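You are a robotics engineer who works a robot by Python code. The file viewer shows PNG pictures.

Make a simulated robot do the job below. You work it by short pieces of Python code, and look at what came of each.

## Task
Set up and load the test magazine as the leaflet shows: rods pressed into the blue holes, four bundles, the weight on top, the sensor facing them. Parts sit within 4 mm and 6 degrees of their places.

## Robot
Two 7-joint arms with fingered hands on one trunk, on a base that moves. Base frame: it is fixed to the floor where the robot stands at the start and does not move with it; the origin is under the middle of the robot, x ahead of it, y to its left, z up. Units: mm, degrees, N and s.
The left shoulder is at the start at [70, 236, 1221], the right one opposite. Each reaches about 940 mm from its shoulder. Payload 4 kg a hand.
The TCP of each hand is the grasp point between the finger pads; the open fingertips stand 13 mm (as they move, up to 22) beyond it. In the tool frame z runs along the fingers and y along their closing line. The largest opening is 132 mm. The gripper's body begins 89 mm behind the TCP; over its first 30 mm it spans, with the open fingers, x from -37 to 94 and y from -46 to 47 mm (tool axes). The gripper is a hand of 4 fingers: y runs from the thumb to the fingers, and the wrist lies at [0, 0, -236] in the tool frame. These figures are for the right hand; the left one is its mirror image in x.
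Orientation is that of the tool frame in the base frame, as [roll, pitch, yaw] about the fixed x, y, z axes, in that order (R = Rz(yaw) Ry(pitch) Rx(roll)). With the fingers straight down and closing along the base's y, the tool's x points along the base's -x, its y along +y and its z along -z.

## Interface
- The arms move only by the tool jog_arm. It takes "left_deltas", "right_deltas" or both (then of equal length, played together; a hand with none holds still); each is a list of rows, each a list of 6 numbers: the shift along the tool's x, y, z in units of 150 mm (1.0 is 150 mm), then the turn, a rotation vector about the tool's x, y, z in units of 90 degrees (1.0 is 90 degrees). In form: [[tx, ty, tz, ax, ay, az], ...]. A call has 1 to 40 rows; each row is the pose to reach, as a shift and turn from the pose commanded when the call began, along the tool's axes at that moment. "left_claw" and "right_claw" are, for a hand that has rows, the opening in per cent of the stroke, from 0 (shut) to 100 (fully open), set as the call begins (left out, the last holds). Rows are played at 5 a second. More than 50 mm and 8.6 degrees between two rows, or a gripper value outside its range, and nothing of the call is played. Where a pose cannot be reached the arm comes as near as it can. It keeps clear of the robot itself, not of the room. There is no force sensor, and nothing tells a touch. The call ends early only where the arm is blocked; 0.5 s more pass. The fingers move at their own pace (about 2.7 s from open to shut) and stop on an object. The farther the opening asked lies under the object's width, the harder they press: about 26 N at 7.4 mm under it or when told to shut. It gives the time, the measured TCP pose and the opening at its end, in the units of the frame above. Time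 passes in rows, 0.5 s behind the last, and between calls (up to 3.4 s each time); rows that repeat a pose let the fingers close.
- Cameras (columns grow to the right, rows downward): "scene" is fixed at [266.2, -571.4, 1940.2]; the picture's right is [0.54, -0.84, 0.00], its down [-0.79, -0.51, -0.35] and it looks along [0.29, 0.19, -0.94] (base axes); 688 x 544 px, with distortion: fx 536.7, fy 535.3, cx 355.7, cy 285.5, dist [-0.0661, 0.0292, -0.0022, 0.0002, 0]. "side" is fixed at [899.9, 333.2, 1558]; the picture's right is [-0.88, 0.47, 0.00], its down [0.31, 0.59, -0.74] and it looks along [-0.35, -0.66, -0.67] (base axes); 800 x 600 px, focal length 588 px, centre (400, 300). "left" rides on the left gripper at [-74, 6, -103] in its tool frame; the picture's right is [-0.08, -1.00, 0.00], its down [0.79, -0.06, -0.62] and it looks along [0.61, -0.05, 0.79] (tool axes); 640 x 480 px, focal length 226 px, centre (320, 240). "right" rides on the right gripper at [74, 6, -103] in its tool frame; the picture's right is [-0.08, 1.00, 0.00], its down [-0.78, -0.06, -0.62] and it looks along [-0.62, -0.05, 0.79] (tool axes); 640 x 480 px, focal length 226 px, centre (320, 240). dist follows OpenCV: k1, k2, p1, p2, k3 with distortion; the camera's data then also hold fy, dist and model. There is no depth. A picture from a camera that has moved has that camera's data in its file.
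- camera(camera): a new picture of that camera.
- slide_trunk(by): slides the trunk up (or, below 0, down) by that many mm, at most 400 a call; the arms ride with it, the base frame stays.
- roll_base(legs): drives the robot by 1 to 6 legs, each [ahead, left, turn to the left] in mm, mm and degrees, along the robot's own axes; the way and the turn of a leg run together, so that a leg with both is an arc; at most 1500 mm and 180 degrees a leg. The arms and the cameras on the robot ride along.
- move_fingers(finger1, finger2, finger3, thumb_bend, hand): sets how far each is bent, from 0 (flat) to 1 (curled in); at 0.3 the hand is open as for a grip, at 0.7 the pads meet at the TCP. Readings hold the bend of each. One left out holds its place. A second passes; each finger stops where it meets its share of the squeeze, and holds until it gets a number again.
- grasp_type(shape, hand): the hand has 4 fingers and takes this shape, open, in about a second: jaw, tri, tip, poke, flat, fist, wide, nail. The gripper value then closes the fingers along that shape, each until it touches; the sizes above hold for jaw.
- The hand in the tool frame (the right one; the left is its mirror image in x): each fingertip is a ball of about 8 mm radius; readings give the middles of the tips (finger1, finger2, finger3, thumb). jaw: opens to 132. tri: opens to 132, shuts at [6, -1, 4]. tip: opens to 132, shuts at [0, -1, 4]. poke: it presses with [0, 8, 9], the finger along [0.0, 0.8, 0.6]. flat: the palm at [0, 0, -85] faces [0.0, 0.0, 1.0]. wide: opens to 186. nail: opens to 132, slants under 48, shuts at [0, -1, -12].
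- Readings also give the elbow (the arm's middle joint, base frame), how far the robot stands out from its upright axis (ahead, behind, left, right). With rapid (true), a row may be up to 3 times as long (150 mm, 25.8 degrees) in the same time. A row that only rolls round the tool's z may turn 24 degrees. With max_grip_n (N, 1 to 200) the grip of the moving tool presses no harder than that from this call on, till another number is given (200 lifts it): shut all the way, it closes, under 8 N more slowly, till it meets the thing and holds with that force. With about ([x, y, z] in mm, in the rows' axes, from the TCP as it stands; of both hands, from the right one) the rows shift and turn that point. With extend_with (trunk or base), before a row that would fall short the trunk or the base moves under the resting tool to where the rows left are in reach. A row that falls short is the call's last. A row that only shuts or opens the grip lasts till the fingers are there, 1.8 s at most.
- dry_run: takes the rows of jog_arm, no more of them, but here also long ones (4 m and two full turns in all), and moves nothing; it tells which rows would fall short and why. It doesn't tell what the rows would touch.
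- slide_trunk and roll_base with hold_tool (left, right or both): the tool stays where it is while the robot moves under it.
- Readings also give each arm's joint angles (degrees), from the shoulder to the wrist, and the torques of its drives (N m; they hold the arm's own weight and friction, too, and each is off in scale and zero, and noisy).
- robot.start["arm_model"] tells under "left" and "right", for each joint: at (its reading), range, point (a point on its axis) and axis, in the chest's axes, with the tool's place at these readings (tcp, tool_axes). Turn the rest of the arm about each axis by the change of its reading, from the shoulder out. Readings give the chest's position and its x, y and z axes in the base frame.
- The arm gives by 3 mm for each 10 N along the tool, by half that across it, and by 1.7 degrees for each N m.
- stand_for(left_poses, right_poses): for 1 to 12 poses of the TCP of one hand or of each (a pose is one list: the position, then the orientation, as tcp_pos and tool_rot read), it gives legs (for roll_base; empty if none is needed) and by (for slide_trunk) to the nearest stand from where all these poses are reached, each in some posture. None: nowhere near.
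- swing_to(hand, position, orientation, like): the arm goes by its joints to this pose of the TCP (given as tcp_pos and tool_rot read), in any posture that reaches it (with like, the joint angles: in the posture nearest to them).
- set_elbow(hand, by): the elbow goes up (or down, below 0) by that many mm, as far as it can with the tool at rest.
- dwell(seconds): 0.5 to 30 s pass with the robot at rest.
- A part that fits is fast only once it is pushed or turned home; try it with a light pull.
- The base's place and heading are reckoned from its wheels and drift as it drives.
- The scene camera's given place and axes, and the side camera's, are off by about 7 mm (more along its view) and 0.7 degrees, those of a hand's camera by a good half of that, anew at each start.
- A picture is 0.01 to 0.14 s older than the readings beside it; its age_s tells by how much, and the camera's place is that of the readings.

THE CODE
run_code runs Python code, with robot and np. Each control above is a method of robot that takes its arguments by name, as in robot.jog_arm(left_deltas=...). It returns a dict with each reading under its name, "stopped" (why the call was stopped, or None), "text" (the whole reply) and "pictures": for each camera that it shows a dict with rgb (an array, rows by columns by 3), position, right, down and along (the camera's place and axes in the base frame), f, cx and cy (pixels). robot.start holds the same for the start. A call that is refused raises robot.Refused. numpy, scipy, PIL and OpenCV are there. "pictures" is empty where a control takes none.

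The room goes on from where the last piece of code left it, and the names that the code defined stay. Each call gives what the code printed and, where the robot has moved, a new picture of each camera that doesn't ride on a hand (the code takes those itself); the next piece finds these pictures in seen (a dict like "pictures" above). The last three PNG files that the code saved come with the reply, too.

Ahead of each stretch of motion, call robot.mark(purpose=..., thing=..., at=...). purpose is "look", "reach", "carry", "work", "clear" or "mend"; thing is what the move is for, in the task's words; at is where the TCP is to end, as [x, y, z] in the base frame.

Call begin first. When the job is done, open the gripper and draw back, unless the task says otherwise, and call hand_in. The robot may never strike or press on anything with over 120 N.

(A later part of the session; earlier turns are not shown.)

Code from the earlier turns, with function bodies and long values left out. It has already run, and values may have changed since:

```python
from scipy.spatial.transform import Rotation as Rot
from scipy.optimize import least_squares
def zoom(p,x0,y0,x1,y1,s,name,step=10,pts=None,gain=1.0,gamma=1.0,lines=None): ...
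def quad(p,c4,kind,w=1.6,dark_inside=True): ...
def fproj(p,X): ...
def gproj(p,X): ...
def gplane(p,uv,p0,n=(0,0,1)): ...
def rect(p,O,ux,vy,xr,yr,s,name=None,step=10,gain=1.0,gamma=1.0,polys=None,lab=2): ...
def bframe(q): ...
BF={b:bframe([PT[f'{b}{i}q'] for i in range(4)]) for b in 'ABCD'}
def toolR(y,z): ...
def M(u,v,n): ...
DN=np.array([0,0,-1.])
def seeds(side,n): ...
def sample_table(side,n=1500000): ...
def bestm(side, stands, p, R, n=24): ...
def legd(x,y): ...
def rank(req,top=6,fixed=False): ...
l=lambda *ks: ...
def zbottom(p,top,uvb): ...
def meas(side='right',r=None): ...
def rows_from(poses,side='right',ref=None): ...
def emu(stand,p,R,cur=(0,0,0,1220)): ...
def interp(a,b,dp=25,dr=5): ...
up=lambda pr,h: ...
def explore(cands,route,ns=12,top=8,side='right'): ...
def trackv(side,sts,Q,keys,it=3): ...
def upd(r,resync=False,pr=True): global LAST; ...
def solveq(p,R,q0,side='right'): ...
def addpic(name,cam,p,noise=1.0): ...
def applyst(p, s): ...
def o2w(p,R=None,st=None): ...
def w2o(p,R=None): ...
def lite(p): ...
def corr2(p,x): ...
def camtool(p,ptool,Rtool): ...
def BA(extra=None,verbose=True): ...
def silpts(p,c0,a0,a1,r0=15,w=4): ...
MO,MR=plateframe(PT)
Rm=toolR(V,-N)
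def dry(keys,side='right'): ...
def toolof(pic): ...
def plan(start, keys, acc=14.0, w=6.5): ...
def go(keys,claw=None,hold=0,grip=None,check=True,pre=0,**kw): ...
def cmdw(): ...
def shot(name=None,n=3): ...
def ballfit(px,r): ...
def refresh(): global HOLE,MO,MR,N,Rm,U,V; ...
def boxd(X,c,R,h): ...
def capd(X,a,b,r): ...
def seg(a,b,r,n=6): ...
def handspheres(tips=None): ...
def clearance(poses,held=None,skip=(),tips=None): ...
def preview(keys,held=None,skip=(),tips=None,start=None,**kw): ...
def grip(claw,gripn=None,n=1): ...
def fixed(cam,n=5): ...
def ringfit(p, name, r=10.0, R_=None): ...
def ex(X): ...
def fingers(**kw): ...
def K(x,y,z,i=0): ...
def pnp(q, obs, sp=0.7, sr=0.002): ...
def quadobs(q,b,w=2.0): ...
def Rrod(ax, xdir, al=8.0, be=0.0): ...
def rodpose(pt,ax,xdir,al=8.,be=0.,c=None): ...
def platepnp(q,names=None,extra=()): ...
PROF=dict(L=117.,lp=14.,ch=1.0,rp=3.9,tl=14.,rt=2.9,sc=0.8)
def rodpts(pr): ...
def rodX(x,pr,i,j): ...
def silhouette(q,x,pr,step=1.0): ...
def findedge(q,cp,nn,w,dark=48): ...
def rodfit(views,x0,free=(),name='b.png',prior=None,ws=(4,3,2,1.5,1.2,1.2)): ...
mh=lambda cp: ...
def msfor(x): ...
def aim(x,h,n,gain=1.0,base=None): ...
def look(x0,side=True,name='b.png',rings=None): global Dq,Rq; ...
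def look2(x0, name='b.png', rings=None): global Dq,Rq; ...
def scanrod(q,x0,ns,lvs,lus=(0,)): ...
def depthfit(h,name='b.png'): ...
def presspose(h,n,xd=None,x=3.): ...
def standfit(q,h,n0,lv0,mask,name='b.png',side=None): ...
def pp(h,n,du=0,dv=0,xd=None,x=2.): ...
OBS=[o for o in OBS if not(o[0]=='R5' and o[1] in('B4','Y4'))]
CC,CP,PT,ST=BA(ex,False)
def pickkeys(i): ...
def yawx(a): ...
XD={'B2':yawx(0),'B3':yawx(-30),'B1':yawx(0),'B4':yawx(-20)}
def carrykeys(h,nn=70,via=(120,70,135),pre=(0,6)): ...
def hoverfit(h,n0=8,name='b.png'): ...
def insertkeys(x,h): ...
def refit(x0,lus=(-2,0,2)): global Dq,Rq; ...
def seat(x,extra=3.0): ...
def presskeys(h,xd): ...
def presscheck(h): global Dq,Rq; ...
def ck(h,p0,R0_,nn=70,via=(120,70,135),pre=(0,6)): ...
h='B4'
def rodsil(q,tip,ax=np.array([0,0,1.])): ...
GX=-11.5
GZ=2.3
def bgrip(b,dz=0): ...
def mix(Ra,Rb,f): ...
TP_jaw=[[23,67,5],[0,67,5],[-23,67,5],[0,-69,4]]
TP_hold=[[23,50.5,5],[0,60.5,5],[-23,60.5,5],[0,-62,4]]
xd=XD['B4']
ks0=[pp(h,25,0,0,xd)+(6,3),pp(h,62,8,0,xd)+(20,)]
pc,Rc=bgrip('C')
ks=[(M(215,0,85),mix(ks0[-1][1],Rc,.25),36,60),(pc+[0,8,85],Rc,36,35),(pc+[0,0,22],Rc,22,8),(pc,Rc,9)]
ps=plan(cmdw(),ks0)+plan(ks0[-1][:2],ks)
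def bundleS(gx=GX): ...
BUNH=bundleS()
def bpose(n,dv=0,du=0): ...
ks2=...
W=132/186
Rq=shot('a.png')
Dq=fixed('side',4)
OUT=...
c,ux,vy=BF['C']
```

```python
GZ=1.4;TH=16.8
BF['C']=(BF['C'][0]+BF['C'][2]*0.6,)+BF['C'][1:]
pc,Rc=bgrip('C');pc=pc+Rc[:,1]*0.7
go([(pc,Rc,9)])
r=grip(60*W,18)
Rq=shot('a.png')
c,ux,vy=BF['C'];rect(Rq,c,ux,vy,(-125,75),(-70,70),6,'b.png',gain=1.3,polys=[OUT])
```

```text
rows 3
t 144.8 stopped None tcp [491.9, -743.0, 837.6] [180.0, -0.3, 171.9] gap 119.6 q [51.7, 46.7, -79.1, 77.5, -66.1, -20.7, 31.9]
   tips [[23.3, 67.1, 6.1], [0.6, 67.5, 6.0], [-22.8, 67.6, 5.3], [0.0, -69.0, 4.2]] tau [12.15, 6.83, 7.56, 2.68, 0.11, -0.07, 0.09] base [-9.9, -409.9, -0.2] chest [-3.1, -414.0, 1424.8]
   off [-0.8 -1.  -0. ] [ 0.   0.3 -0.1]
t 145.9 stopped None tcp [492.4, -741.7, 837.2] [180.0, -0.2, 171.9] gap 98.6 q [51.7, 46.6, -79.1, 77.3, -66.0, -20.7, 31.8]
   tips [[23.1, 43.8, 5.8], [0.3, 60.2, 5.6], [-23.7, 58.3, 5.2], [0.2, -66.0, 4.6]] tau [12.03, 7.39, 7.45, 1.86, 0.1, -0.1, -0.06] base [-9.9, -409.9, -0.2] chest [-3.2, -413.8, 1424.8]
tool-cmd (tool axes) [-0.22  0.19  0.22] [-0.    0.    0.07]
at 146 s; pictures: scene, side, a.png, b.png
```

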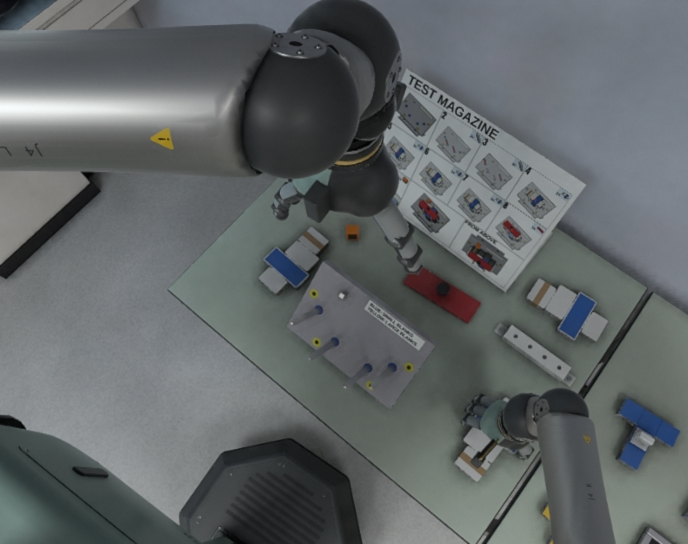

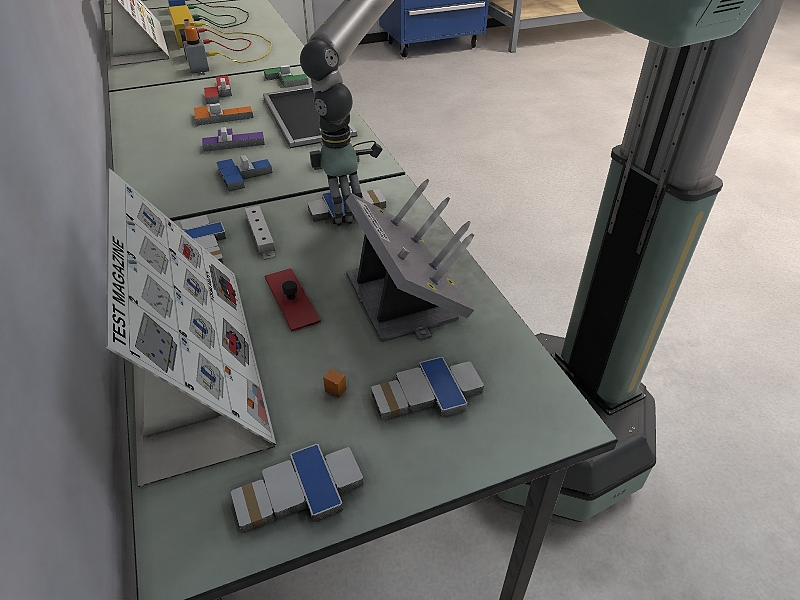

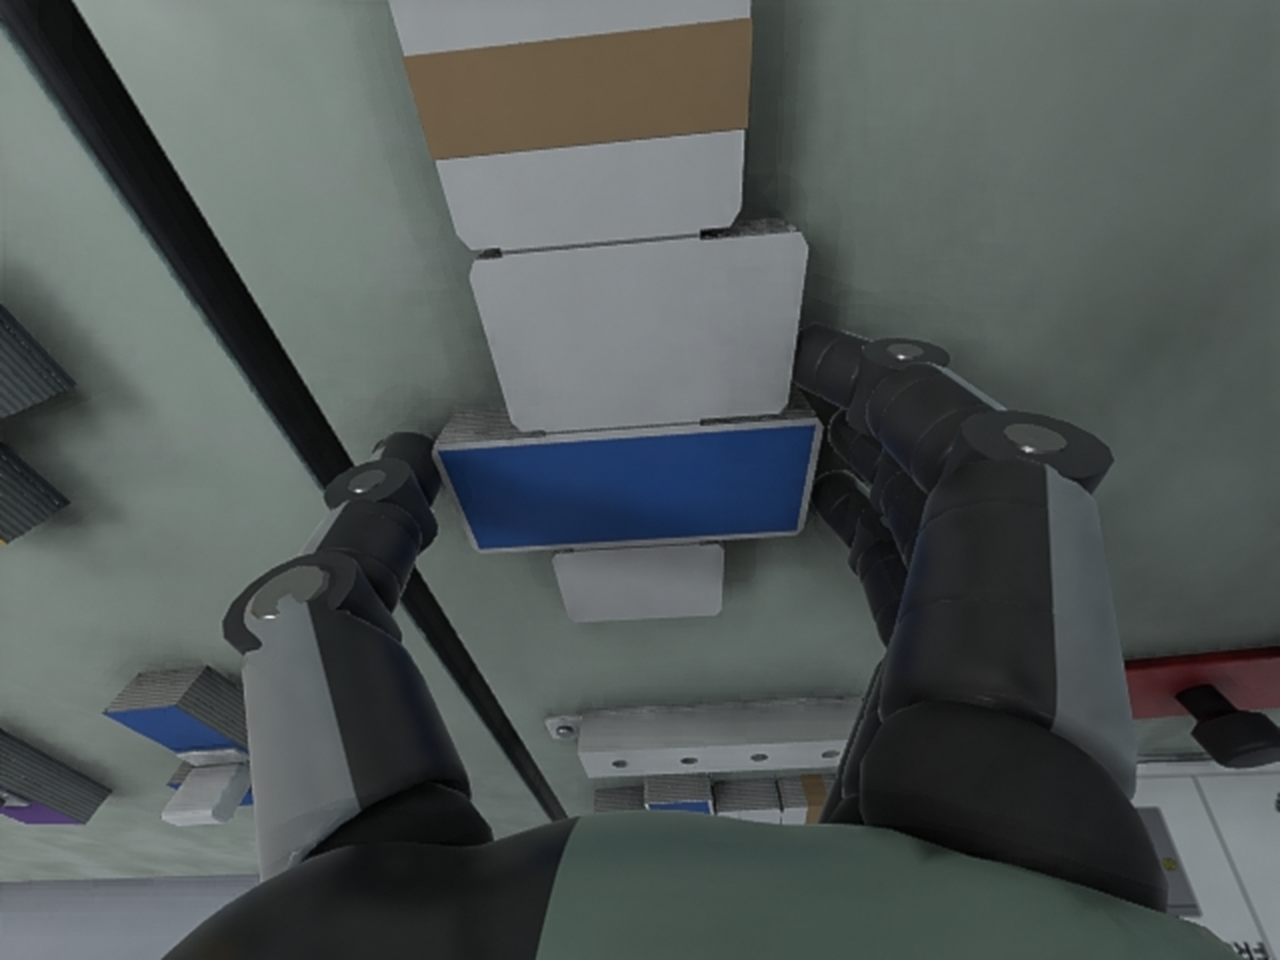

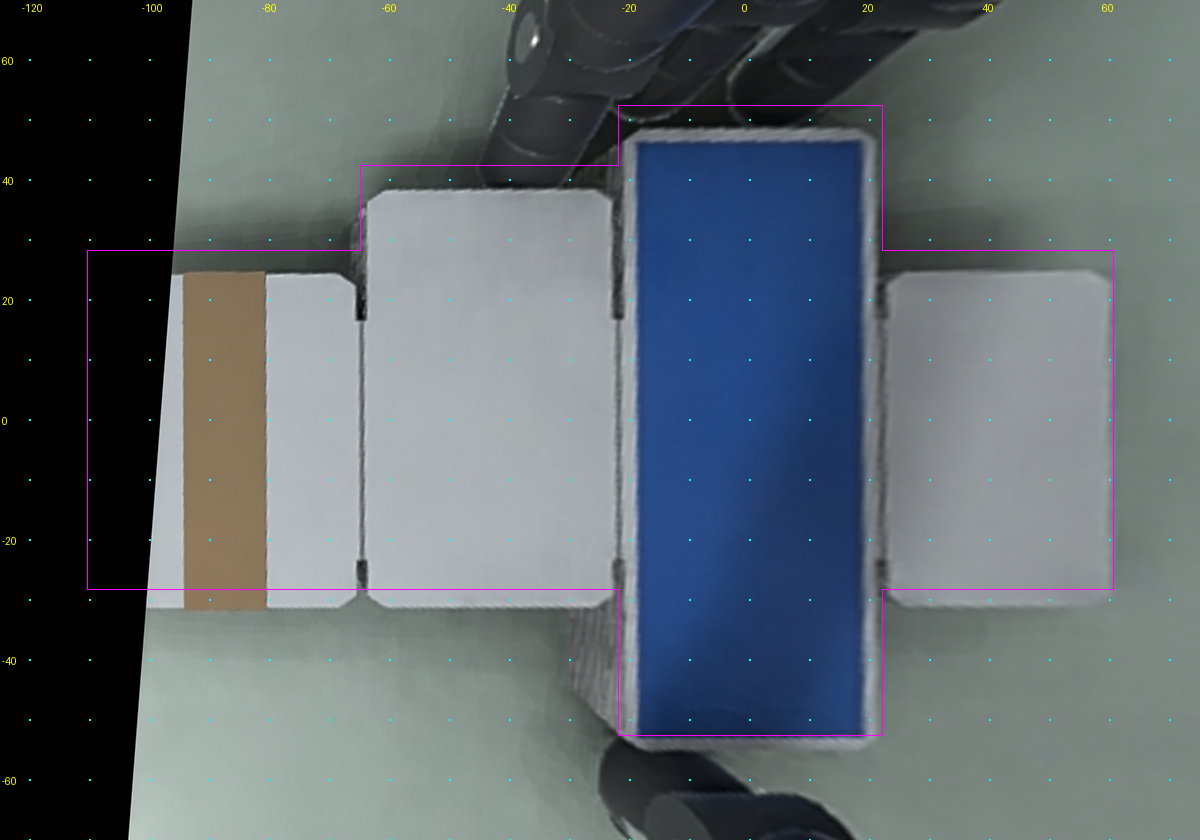

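```python
print(r['text'])
zoom(Rq,380,150,480,290,7,'a.png',gain=1.6,gamma=0.6)
zoom(Rq,170,190,260,290,9,'b.png',gain=1.6,gamma=0.6)
Dq=fixed('side',5);zoom(Dq,300,170,390,235,12,'c.png',gain=1.4,gamma=0.7)
```

```text
clock: 145.9
left_tcp_pos: [477.2, -430.5, 1427.2]
left_tool_rot: [179.8, -0.1, -180.0]
left_finger_gap: 131.7
left_shape: jaw
left_bend: [0.3, 0.3, 0.3, 0.3]
left_fingertips: [[-23.0, 74.8, 4.8], [-0.1, 73.6, 4.9], [22.3, 74.4, 4.6], [0.9, -76.3, 4.0]]
left_joint angles: [150.1, -0.8, -121.4, 82.9, -69.1, 63.2, -101.8]
left_joint torques: [16.38, 6.3, 3.07, -6.23, -0.08, 0.03, 0.14]
left_elbow: [250.3, -206.7, 1714.8]
right_tcp_pos: [492.4, -741.7, 837.2]
right_tool_rot: [180.0, -0.2, 171.9]
right_finger_gap: 98.6
right_shape: wide
right_bend: [0.48, 0.38, 0.39, 0.38]
right_fingertips: [[23.1, 43.8, 5.8], [0.3, 60.2, 5.6], [-23.7, 58.3, 5.2], [0.2, -66.0, 4.6]]
right_joint angles: [51.7, 46.6, -79.1, 77.3, -66.0, -20.7, 31.8]
right_joint torques: [12.03, 7.39, 7.45, 1.86, 0.1, -0.1, -0.06]
right_elbow: [268.0, -874.3, 1266.4]
right joints allow a turn about the tool's z of: [150.0, -230.0]
trunk travel left (down, up): [-902.0, 38.0]
robot x, y, heading: [-9.9, -409.9, -0.2]
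stands out: [586.0, 288.0, 302.0, 543.0]
chest position: [-3.2, -413.8, 1424.8]
chest axes: [[1.0, 0.0002, -0.0033], [-0.0002, 1.0, 0.0014], [0.0033, -0.0014, 1.0]]
at 146 s; pictures: a.png, b.png, c.png
```

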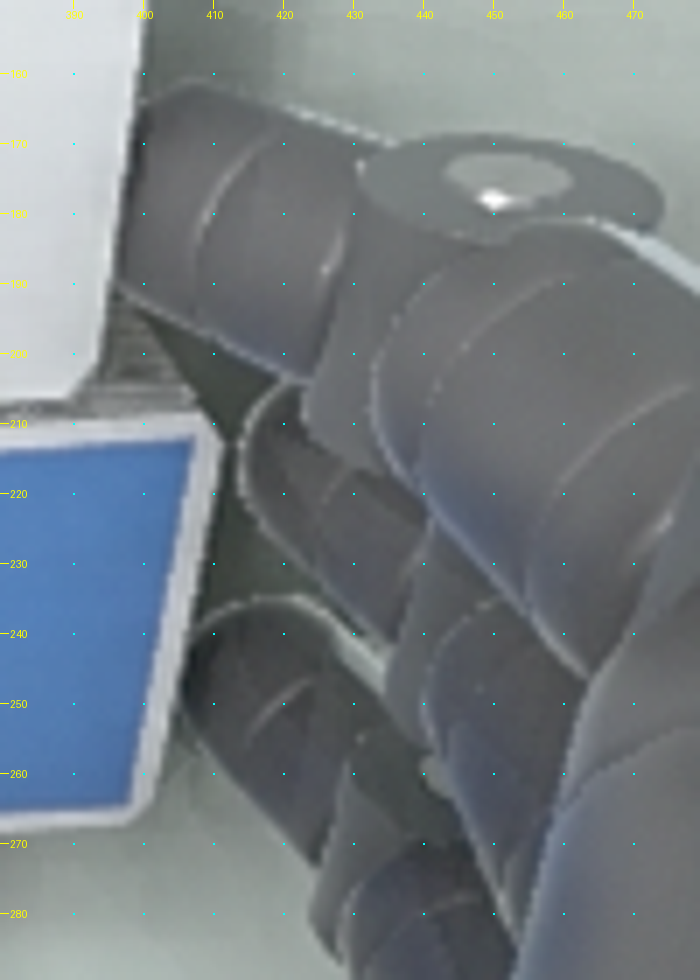

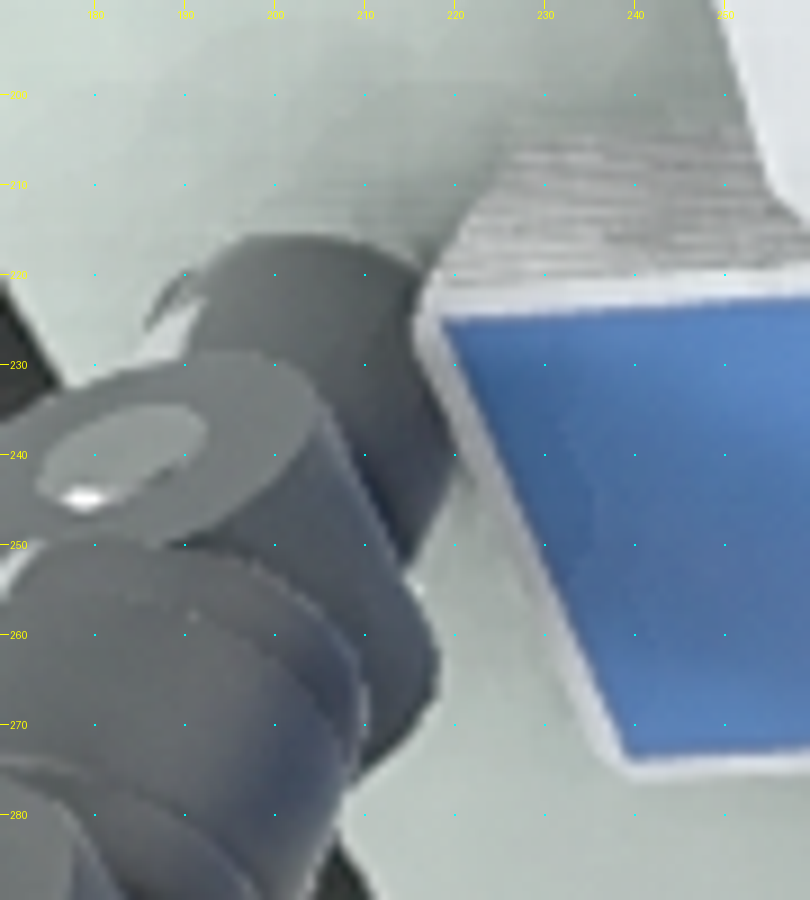

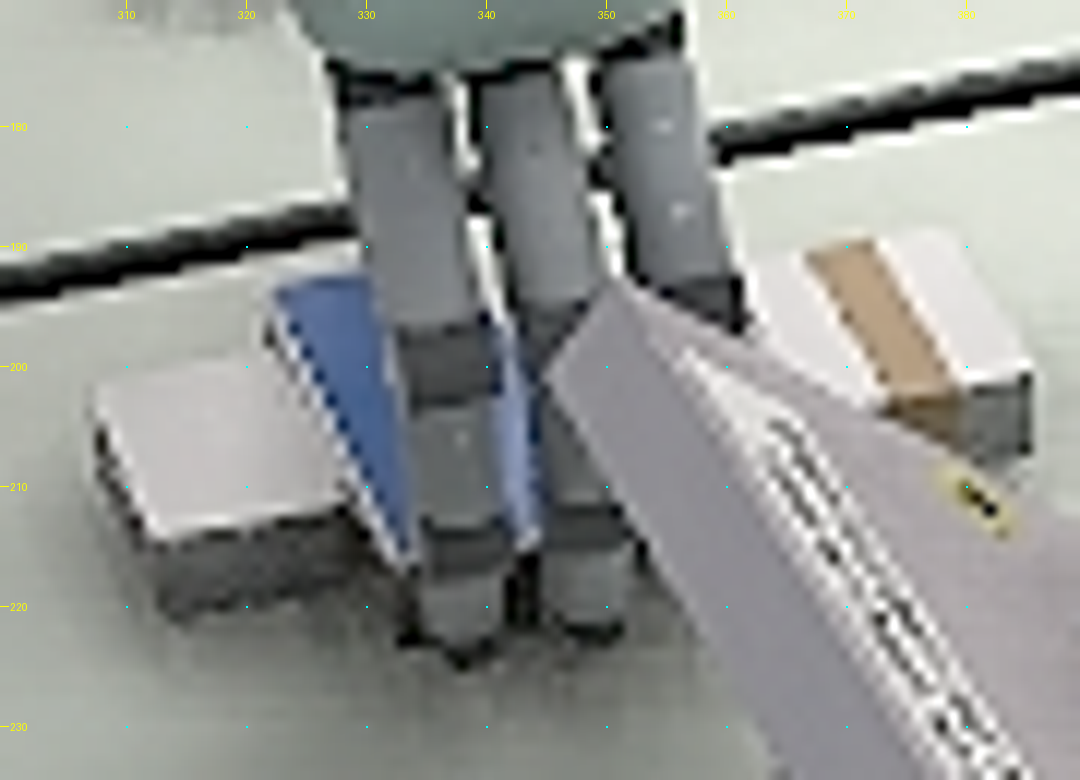

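```python
Rq2=shot('a.png')
print(np.abs(Rq2['f32']-Rq['f32']).mean(),Rq2['raw'].get('age_s'))
zoom(Rq2,380,150,480,290,7,'b.png',gain=1.6,gamma=0.6)
```

```text
tool-cmd (tool axes) [-0.22  0.19  0.22] [-0.    0.    0.07]
1.6886884 0.028
at 146 s; pictures: a.png, b.png
```

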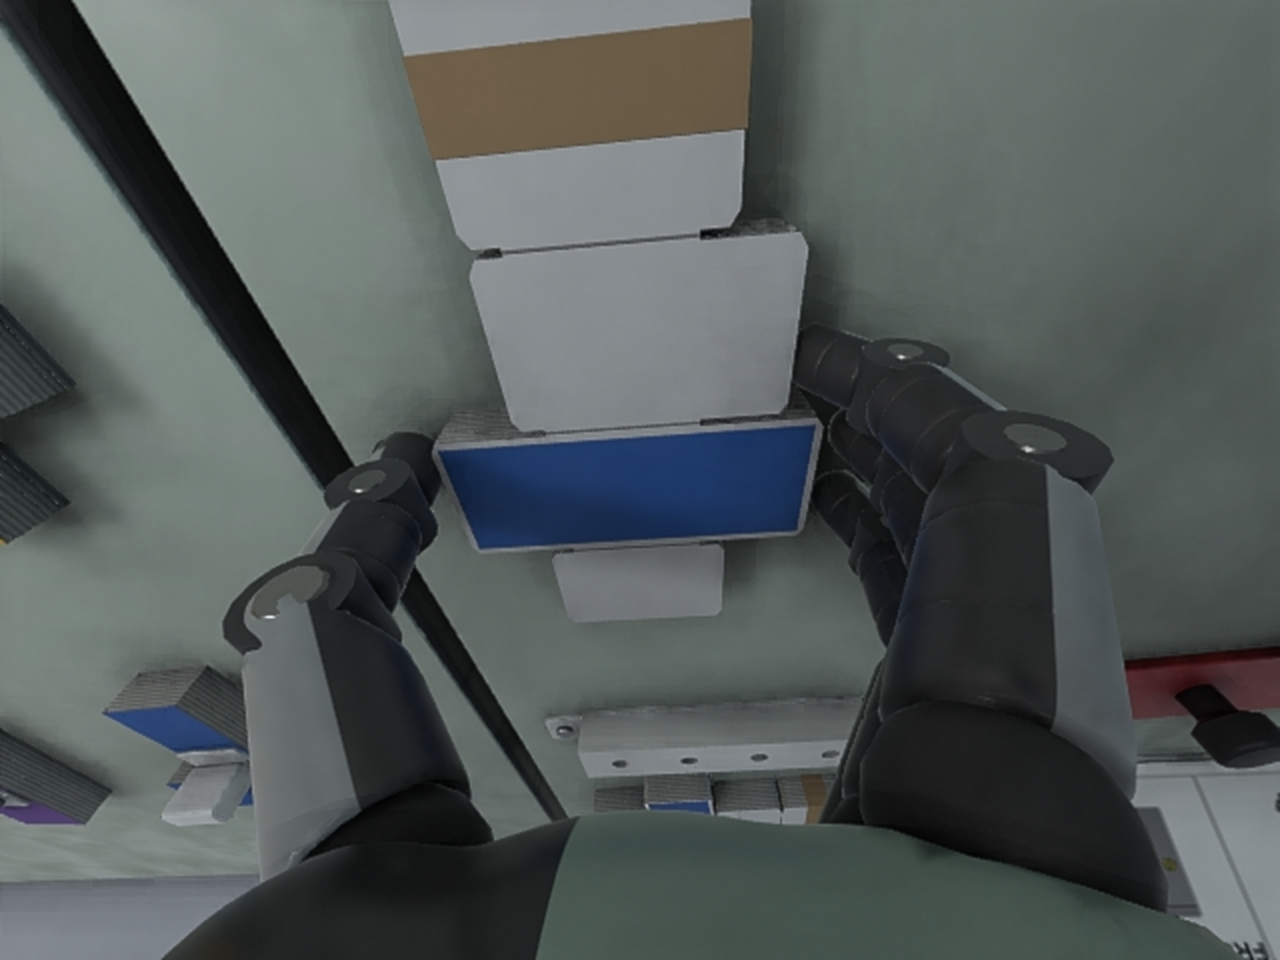

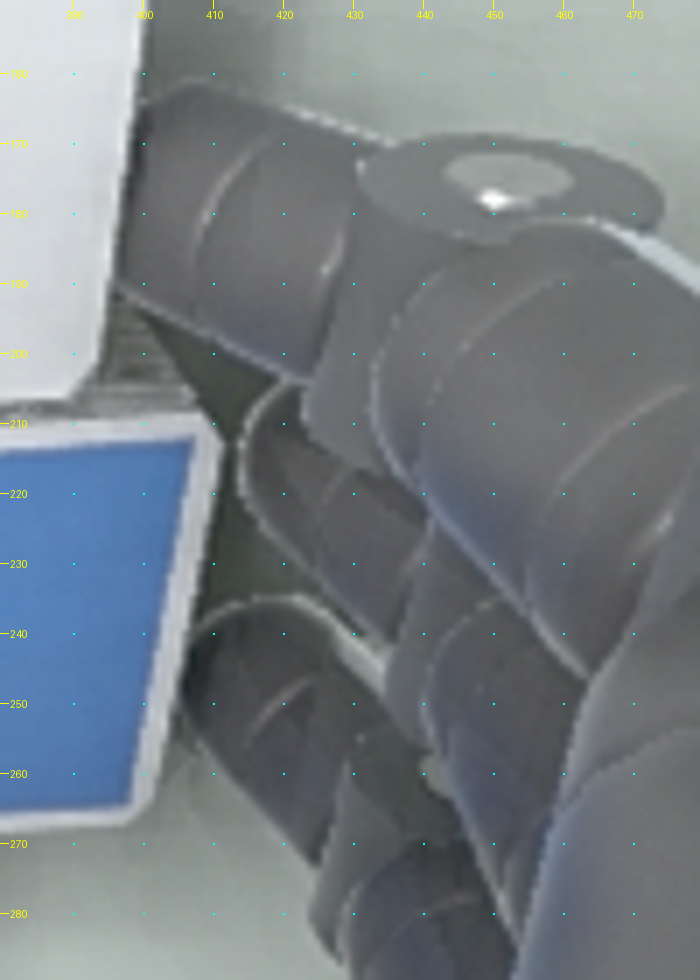

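```python
robot.mark(purpose='carry',thing='first bundle into the magazine',at=[float(v) for v in bpose(0)[0]])
go([(pc+[0,0,10],Rc,3)],pre=2)
Rq=shot('a.png')
# blue print in the bundle's frame
BQ=np.array([[-18.6,-49.4,0],[-18.6,49.4,0],[18.6,49.4,0],[18.6,-49.4,0]])
def inhand(q,x0=None,name='b.png'):
    # bundle frame (top face, blue centre) in the tool frame
    p,R=q['tool'];cam=camtool(q,p,R);R0=np.diag([-1.,1,-1])
    x=np.array([GX,-3,-GZ,0,0,0.]) if x0 is None else np.array(x0,float)
    fr=lambda x:(x[:3],Rot.from_rotvec(np.radians(x[3:])).as_matrix()@R0)
    for w in(7,3,1.6):
        c,B=fr(x);c4=quad(q,fproj(cam,c+BQ@B.T),'R',w)
        s=least_squares(lambda z:np.r_[(fproj(cam,z[:3]+BQ@fr(z)[1].T)-c4).ravel()/.15,z[3:5]/3],x);x=s.x
    c,B=fr(x);print('in hand',x,'res',(s.fun[:8]*.15).round(2))
    if name: rect(q,p+R@c,R@B[:,0],R@B[:,1],(-125,75),(-70,70),6,name,gain=1.3,polys=[OUT])
    return c,B
OUT=np.array([[-110.5,-27.9],[-21.3,-27.9],[-21.3,-51.8],[21.3,-51.8],[21.3,-27.9],[60.3,-27.9],[60.3,27.9],[21.3,27.9],[21.3,51.8],[-21.3,51.8],[-21.3,41.8],[-64.5,41.8],[-64.5,27.9],[-110.5,27.9],[-110.5,-27.9]])
inhand(Rq2,name=None)
IH=inhand(Rq)
Dq=fixed('side',5);zoom(Dq,300,165,390,230,12,'c.png',gain=1.4,gamma=0.7)
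```

```text
rows 6
t 147.6 stopped None tcp [492.4, -742.2, 846.5] [180.0, -0.2, 171.9] gap 92.3 q [52.3, 47.3, -78.6, 78.8, -67.3, -20.8, 32.8]
   tips [[23.3, 45.4, 5.0], [0.2, 56.2, 6.2], [-23.5, 55.7, 5.1], [0.0, -60.3, 3.1]] tau [12.72, 6.14, 8.16, 2.34, 0.02, 0.14, 0.06] base [-9.9, -409.9, -0.2] chest [-3.0, -414.1, 1424.7]
   off [-0.3 -0.2 -1.1] [ 0.   0.2 -0.1]
tool-cmd (tool axes) [-0.16 -1.27  0.92] [0.09 0.02 0.13]
in hand [-10.75  -4.13  -2.28  -0.12  -0.44  -0.29] res [ 0.09  0.07 -0.05  0.01  0.11 -0.03 -0.15 -0.08]
in hand [-10.58  -1.62  -2.81  -0.23  -0.01  -0.92] res [ 0.27  0.24 -0.13  0.    0.29 -0.05 -0.46 -0.24]
at 148 s; pictures: scene, side, a.png, b.png, c.png
```

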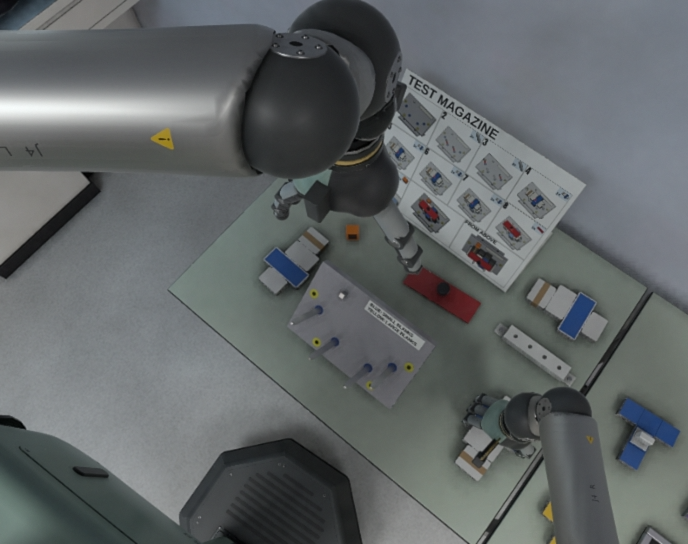

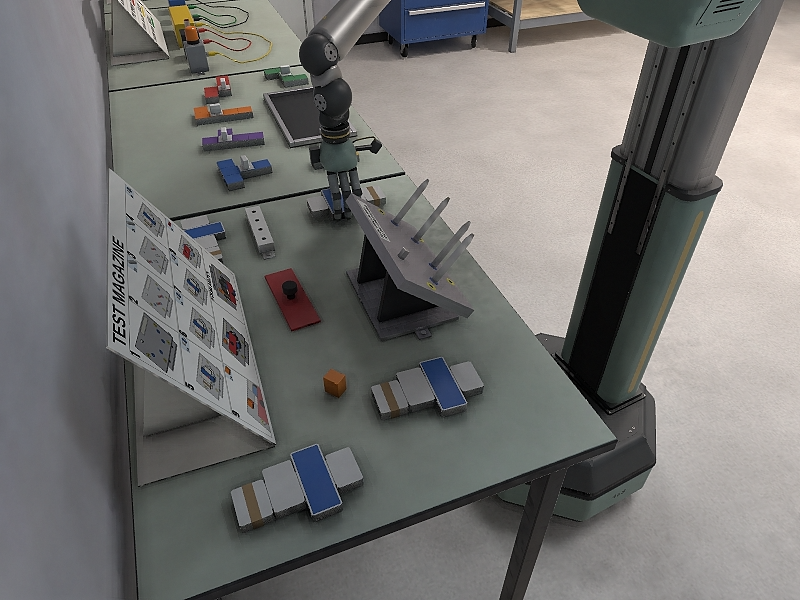

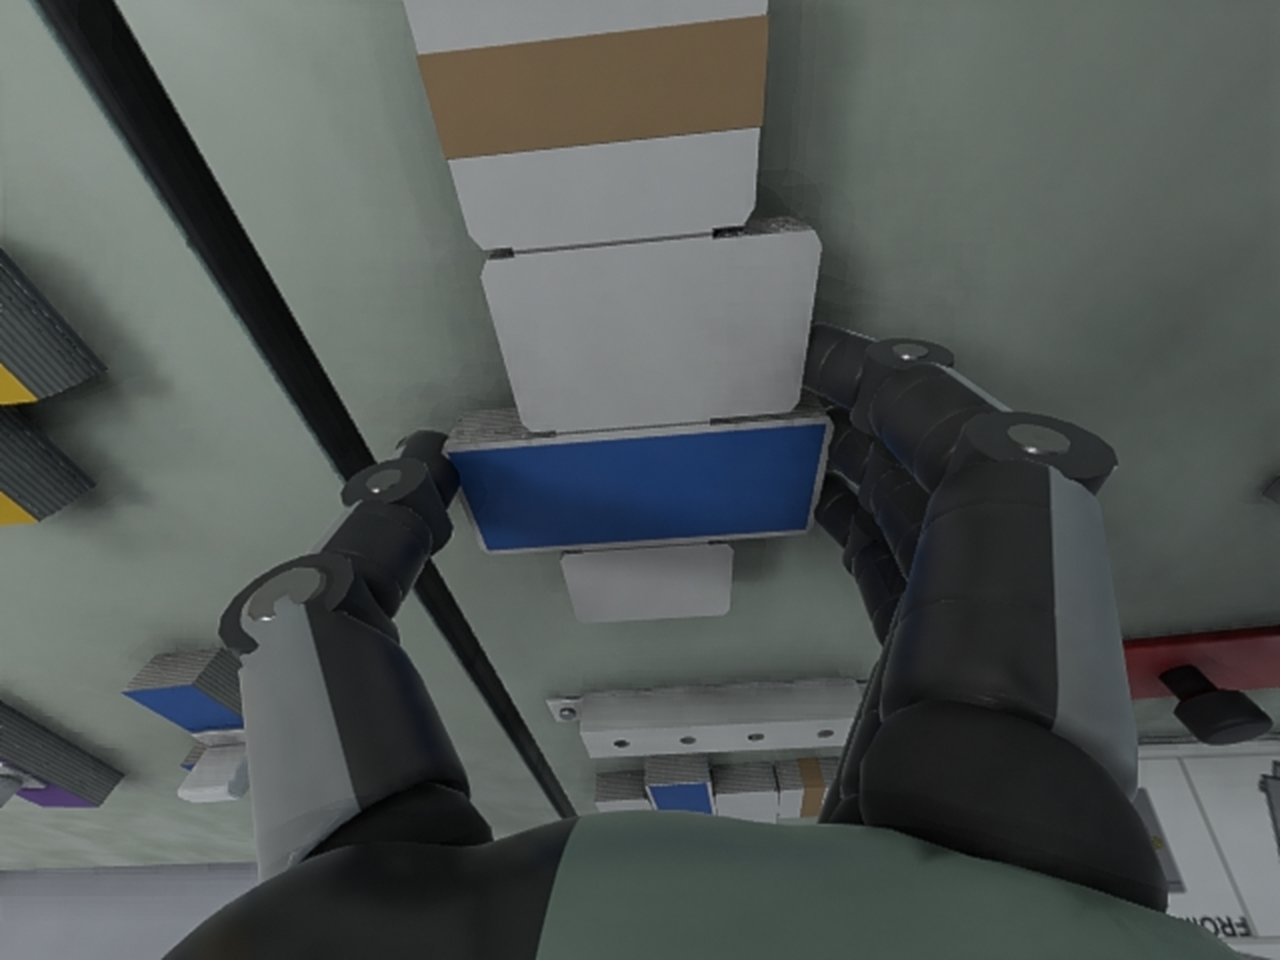

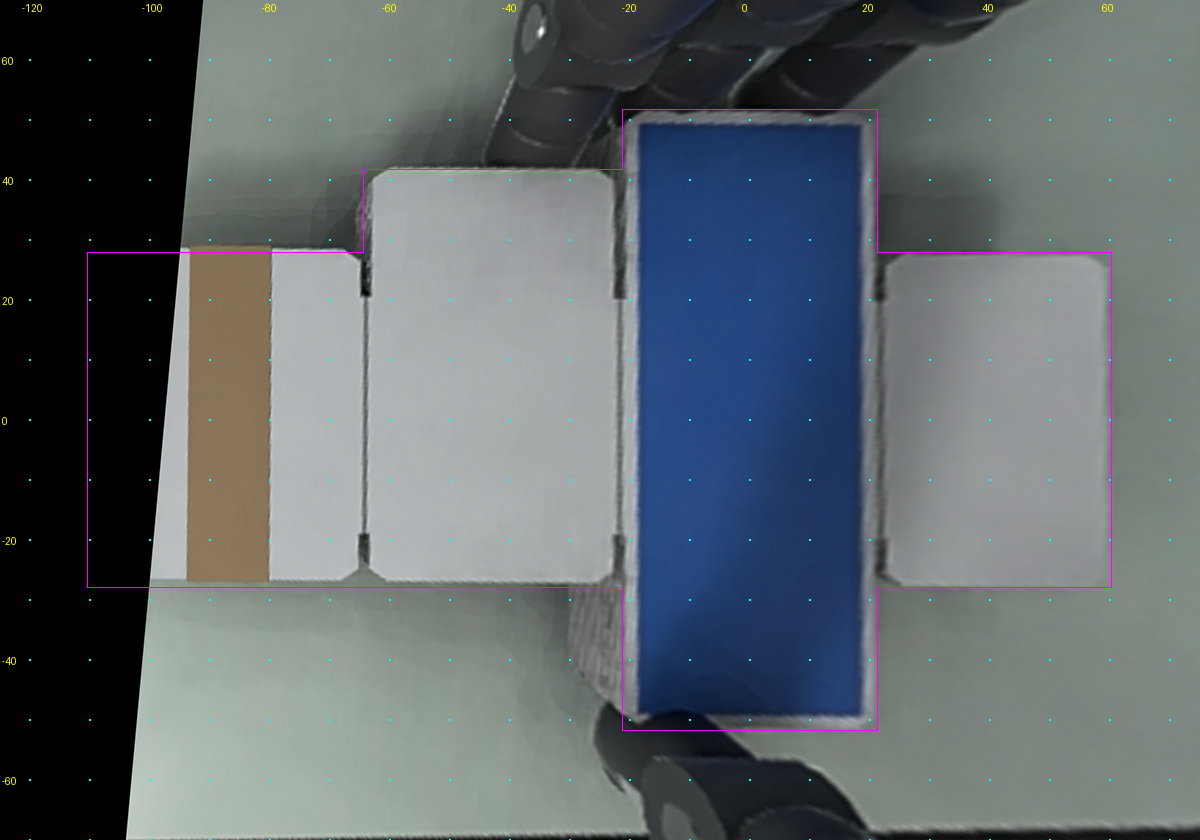

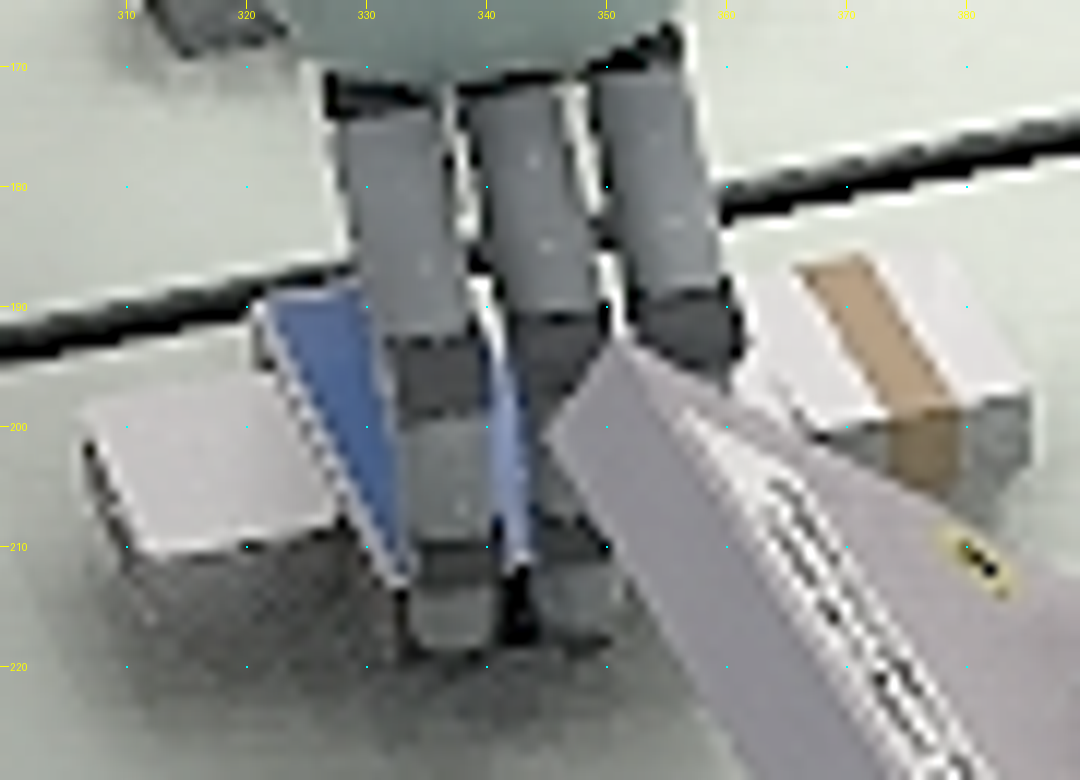

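```python
SEG=[((-18.6,-40),(-18.6,45)),((18.6,-45),(18.6,45)),((-15,49.4),(15,49.4)),((2,-49.4),(16,-49.4)),((-80.2,-25),(-80.2,25)),((-94,-25),(-94,-2)),
((-78,-27.9),(-70,-27.9)),((-58,-27.9),(-35,-27.9)),((28,-27.9),(54,-27.9)),((-78,27.9),(-70,27.9)),((28,27.9),(54,27.9)),((-58,41.8),(-48,41.8)),((60.3,-22),(60.3,22))]
def mkmodel(SEG):
    P_=[];T_=[];I_=[]
    for i,(a,b) in enumerate(SEG):
        a=np.array(a,float);b=np.array(b,float);L=np.linalg.norm(b-a)
        for f in np.linspace(0,1,max(4,int(L/1.5))): P_.append([*(a+(b-a)*f),0]);T_.append([*((b-a)/L),0]);I_.append(i)
    return np.array(P_),np.array(T_),np.array(I_)
def edgefit(cam,q,frame,x,model,prior,ws=(4,2.5,1.5,1.2),keep=None):
    P_,T_,I_=model;x=np.array(x,float);x0=x.copy()
    for w in ws:
        c,B=frame(x);cp=fproj(cam,c+P_@B.T);t=fproj(cam,c+(P_+T_*.5)@B.T)-cp;t/=np.linalg.norm(t,axis=1)[:,None];nn=np.c_[t[:,1],-t[:,0]]
        e,ok,g,lum=findedge(q,cp,nn,w,dark=30);ok&=(cp[:,0]>3)&(cp[:,1]>3)&(cp[:,0]<q['rgb'].shape[1]-4)&(cp[:,1]<q['rgb'].shape[0]-4)
        if keep is not None: ok&=keep(cp,I_)
        def f(z):
            c,B=frame(z);return np.r_[((fproj(cam,c+P_[ok]@B.T)-e[ok])*nn[ok]).sum(1)*np.minimum(1,g[ok]/15),(z-x0)/prior*.3]
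        s=least_squares(f,x,loss='cauchy',f_scale=max(.3,w/4));x=s.x
    c,B=frame(x);res=((fproj(cam,c+P_@B.T)-e)*nn).sum(1)
    return x,e,ok,res
R0b=np.diag([-1.,1,-1]);frb=lambda x:(x[:3],Rot.from_rotvec(np.radians(x[3:])).as_matrix()@R0b)
# refine the model on the picture with the bundle flat on the table
p,R=Rq2['tool'];cam=camtool(Rq2,p,R)
x,e,ok,res=edgefit(cam,Rq2,frb,[-10.75,-4.13,-2.0,0,0,-.29],mkmodel(SEG),np.array([5,5,1,.02,.02,3]))
print(x);c,B=frb(x);X=(gplane(Rq2,e,p+R@c,R@B[:,2])-(p+R@c))@(R@B);P_,T_,I_=mkmodel(SEG);S2=[]
for i,(a,b) in enumerate(SEG):
    k=ok&(I_==i);d=np.median((X-P_)[k],0)[:2];print(i,a,k.sum(),d.round(2));S2.append((np.array(a)+d,np.array(b)+d))
BM=mkmodel(S2)
def inhand(q,x0=None,name='b.png',ws=(6,4,2.5,1.5,1.2)):
    p,R=q['tool'];cam=camtool(q,p,R);x=np.array([-10.7,-1.5,-2.5,0,0,0.]) if x0 is None else np.array(x0,float)
    x,e,ok,res=edgefit(cam,q,frb,x,BM,np.array([9,9,4,3,3,5.]),ws);c,B=frb(x);print('in hand',x,'n',ok.sum(),'res',np.median(np.abs(res[ok])).round(2))
    if name: rect(q,p+R@c,R@B[:,0],R@B[:,1],(-125,75),(-70,70),6,name,gain=1.3,polys=[OUT])
    return x
XH=inhand(Rq)
def bpose(n,dv=0,du=0,x=None):
    c,B=frb(XH if x is None else x);R=MR@B.T;return M(25.2+du,-6.5+dv,n+TH)-R@c,R
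p0,R0_=cmdw()
ks2=[(pc+[0,0,70],mix(Rc,Rm,.05),22,40),(M(215,10,155),mix(Rc,Rm,.7),36,70),bpose(128,3,4)+(30,15),bpose(109,2)+(10,)]
preview(ks2,BUNH,('bC','table'));r=dry(plan(cmdw(),ks2))
```

```text
[-10.9   -4.05  -1.97   0.    -0.    -0.18]
0 (-18.6, -40) 56 [-0.09 -0.01]
1 (18.6, -45) 60 [ 0.36 -0.02]
2 (-15, 49.4) 20 [0.02 0.1 ]
3 (2, -49.4) 9 [ 0.08 -0.14]
4 (-80.2, -25) 33 [ 0.02 -0.03]
5 (-94, -25) 15 [-0.   -0.03]
6 (-78, -27.9) 5 [-0.01  0.05]
7 (-58, -27.9) 15 [-0.    0.03]
8 (28, -27.9) 17 [-0.01  0.07]
9 (-78, 27.9) 5 [-0.04 -0.32]
10 (28, 27.9) 17 [-0.02 -0.13]
11 (-58, 41.8) 6 [-0.08 -0.33]
12 (60.3, -22) 29 [-0.47  0.02]
in hand [-10.89  -1.28  -2.31   0.47   0.01  -0.35] n 287 res 0.1
clearance 21 rows {'held:rB2': (9.8, 20), 'held:rB3': (8.3, 20), 'held:rB1': (8.3, 20), 'held:rB4': (12.7, 20)}
right hand would fall short: row 13, 14, 15, 16, 17, 18, 19, 20, 21 (row 13: joint 4, 5 at its end (1 is at the shoulder); short by 4.0 mm and 1.0 degrees; another posture of the arm reaches the last pose; with extend_with the robot looks for a place from which the rows are in reach)
right fingertips at the last pose, as now bent (base frame): [[450.0, -403.0, 1044.0], [456.0, -427.0, 1049.0], [453.0, -450.0, 1050.0], [366.0, -417.0, 976.0]]
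at 148 s; pictures: scene, side, b.png
```

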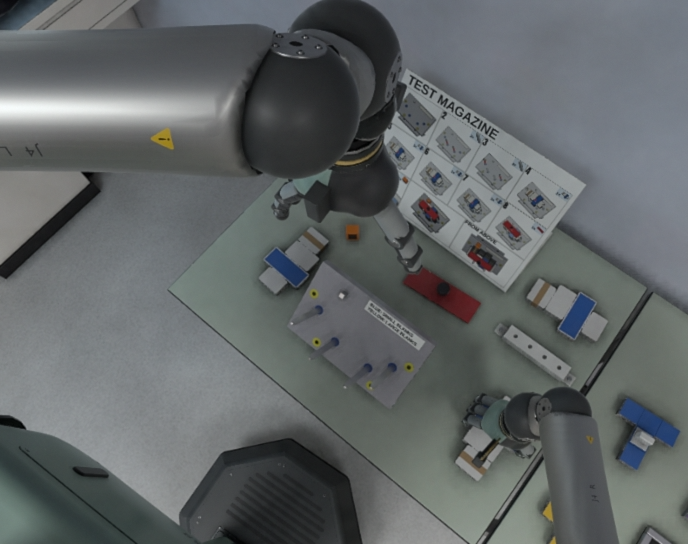

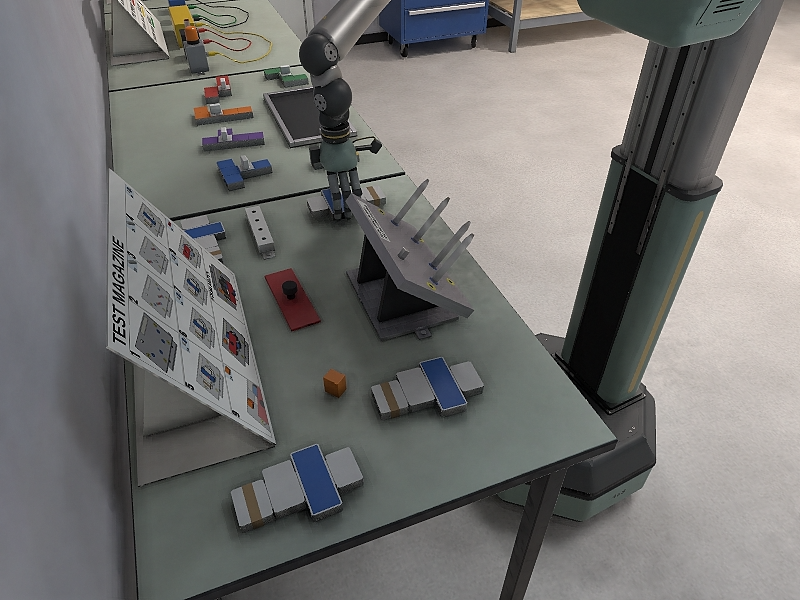

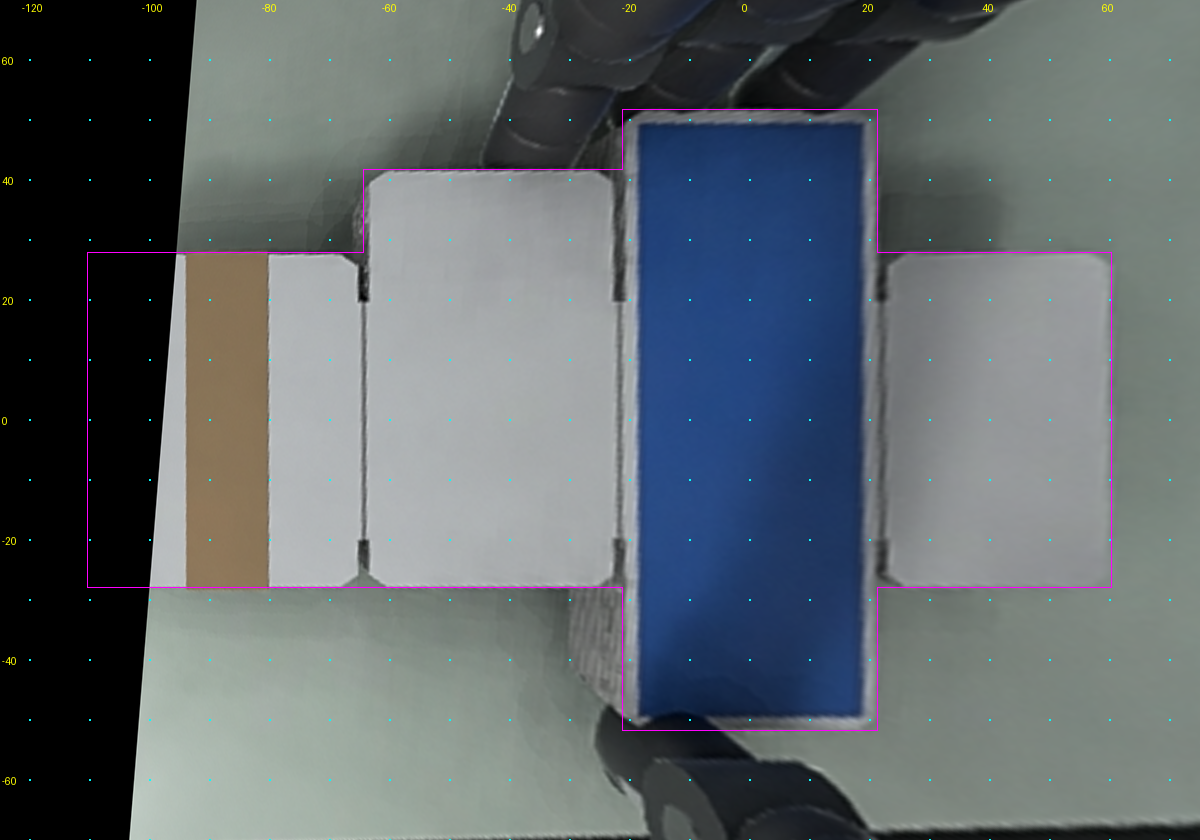

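```python
def ok_(ps):
    t=robot.dry_run(right_deltas=rows_from([w2o(p,R) for p,R in ps]))['text'];return 'OK' if 'every row is in reach' in t else t.split('\n')[0][:170]
for dz,f0,uvn,f1 in [(45,.1,(235,0,100),.85),(45,.15,(235,30,110),.9),(45,.2,(240,20,125),1.),(60,.25,(225,30,140),.9),(45,.15,(225,40,135),.85)]:
    ks2=[(pc+[0,0,dz],mix(Rc,Rm,f0*.3),18,25),(M(*uvn),mix(Rc,Rm,f1),36,50),(M(150,8,146),Rm,32,50),bpose(128,3,4)+(30,15),bpose(109,2)+(10,)]
    ps=plan(cmdw(),ks2);preview(ks2,BUNH,('bC',));print(dz,f0,uvn,f1,ok_(ps+[bpose(60),bpose(0)]))
```

```text
clearance 25 rows {'hand:table': (19.2, 0), 'hand:rB3': (28.9, 21), 'held:table': (20.3, 0), 'held:rB2': (9.8, 24), 'held:rB3': (8.3, 24), 'held:rB1': (8.3, 24), 'held:rB4': (8.3, 15)}
45 0.1 (235, 0, 100) 0.85 right hand would fall short: row 16, 17, 18, 19, 20, 21, 22, 23, 24, 25, 26, 27 (row 16: joint 5, 7 at its end (1 is at the shoulder); short by 16.0 mm and 3.0 degrees; a
clearance 25 rows {'hand:table': (19.6, 0), 'hand:rB3': (28.7, 21), 'held:table': (20.3, 0), 'held:rB2': (9.8, 24), 'held:rB3': (8.3, 24), 'held:rB1': (8.3, 24), 'held:rB4': (12.7, 24)}
45 0.15 (235, 30, 110) 0.9 right hand would fall short: row 16, 17, 18, 19, 20, 21, 22, 23, 24, 25, 26, 27 (row 16: joint 5, 7 at its end (1 is at the shoulder); short by 23.0 mm and 3.0 degrees; a
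clearance 26 rows {'hand:table': (19.8, 0), 'hand:rB3': (28.7, 22), 'held:table': (20.1, 0), 'held:rB2': (9.8, 25), 'held:rB3': (8.3, 25), 'held:rB1': (8.3, 25), 'held:rB4': (12.7, 25)}
45 0.2 (240, 20, 125) 1.0 right hand would fall short: row 16, 17, 18, 19, 20, 21, 22, 23, 24, 25, 26, 27, 28 (row 16: joint 5, 7 at its end (1 is at the shoulder); short by 18.0 mm and 3.0 degree
clearance 25 rows {'hand:table': (19.6, 0), 'hand:rB3': (28.8, 21), 'held:table': (20.1, 0), 'held:rB2': (9.8, 24), 'held:rB3': (8.3, 24), 'held:rB1': (8.3, 24), 'held:rB4': (12.7, 24)}
60 0.25 (225, 30, 140) 0.9 right hand would fall short: row 15, 16, 17, 18, 19, 20, 21, 22, 23, 24, 25, 26, 27 (row 15: joint 4, 5, 7 at its end (1 is at the shoulder); short by 6.0 mm and 2.0 degr
clearance 24 rows {'hand:table': (19.7, 0), 'hand:rB3': (28.7, 20), 'held:table': (20.4, 0), 'held:rB2': (9.8, 23), 'held:rB3': (8.3, 23), 'held:rB1': (8.3, 23), 'held:rB4': (12.7, 23)}
45 0.15 (225, 40, 135) 0.85 right hand would fall short: row 15, 16, 17, 18, 19, 20, 21, 22, 23, 24, 25, 26 (row 15: joint 4, 5, 7 at its end (1 is at the shoulder); short by 20.0 mm and 5.0 degrees
at 148 s; pictures: scene, side
```

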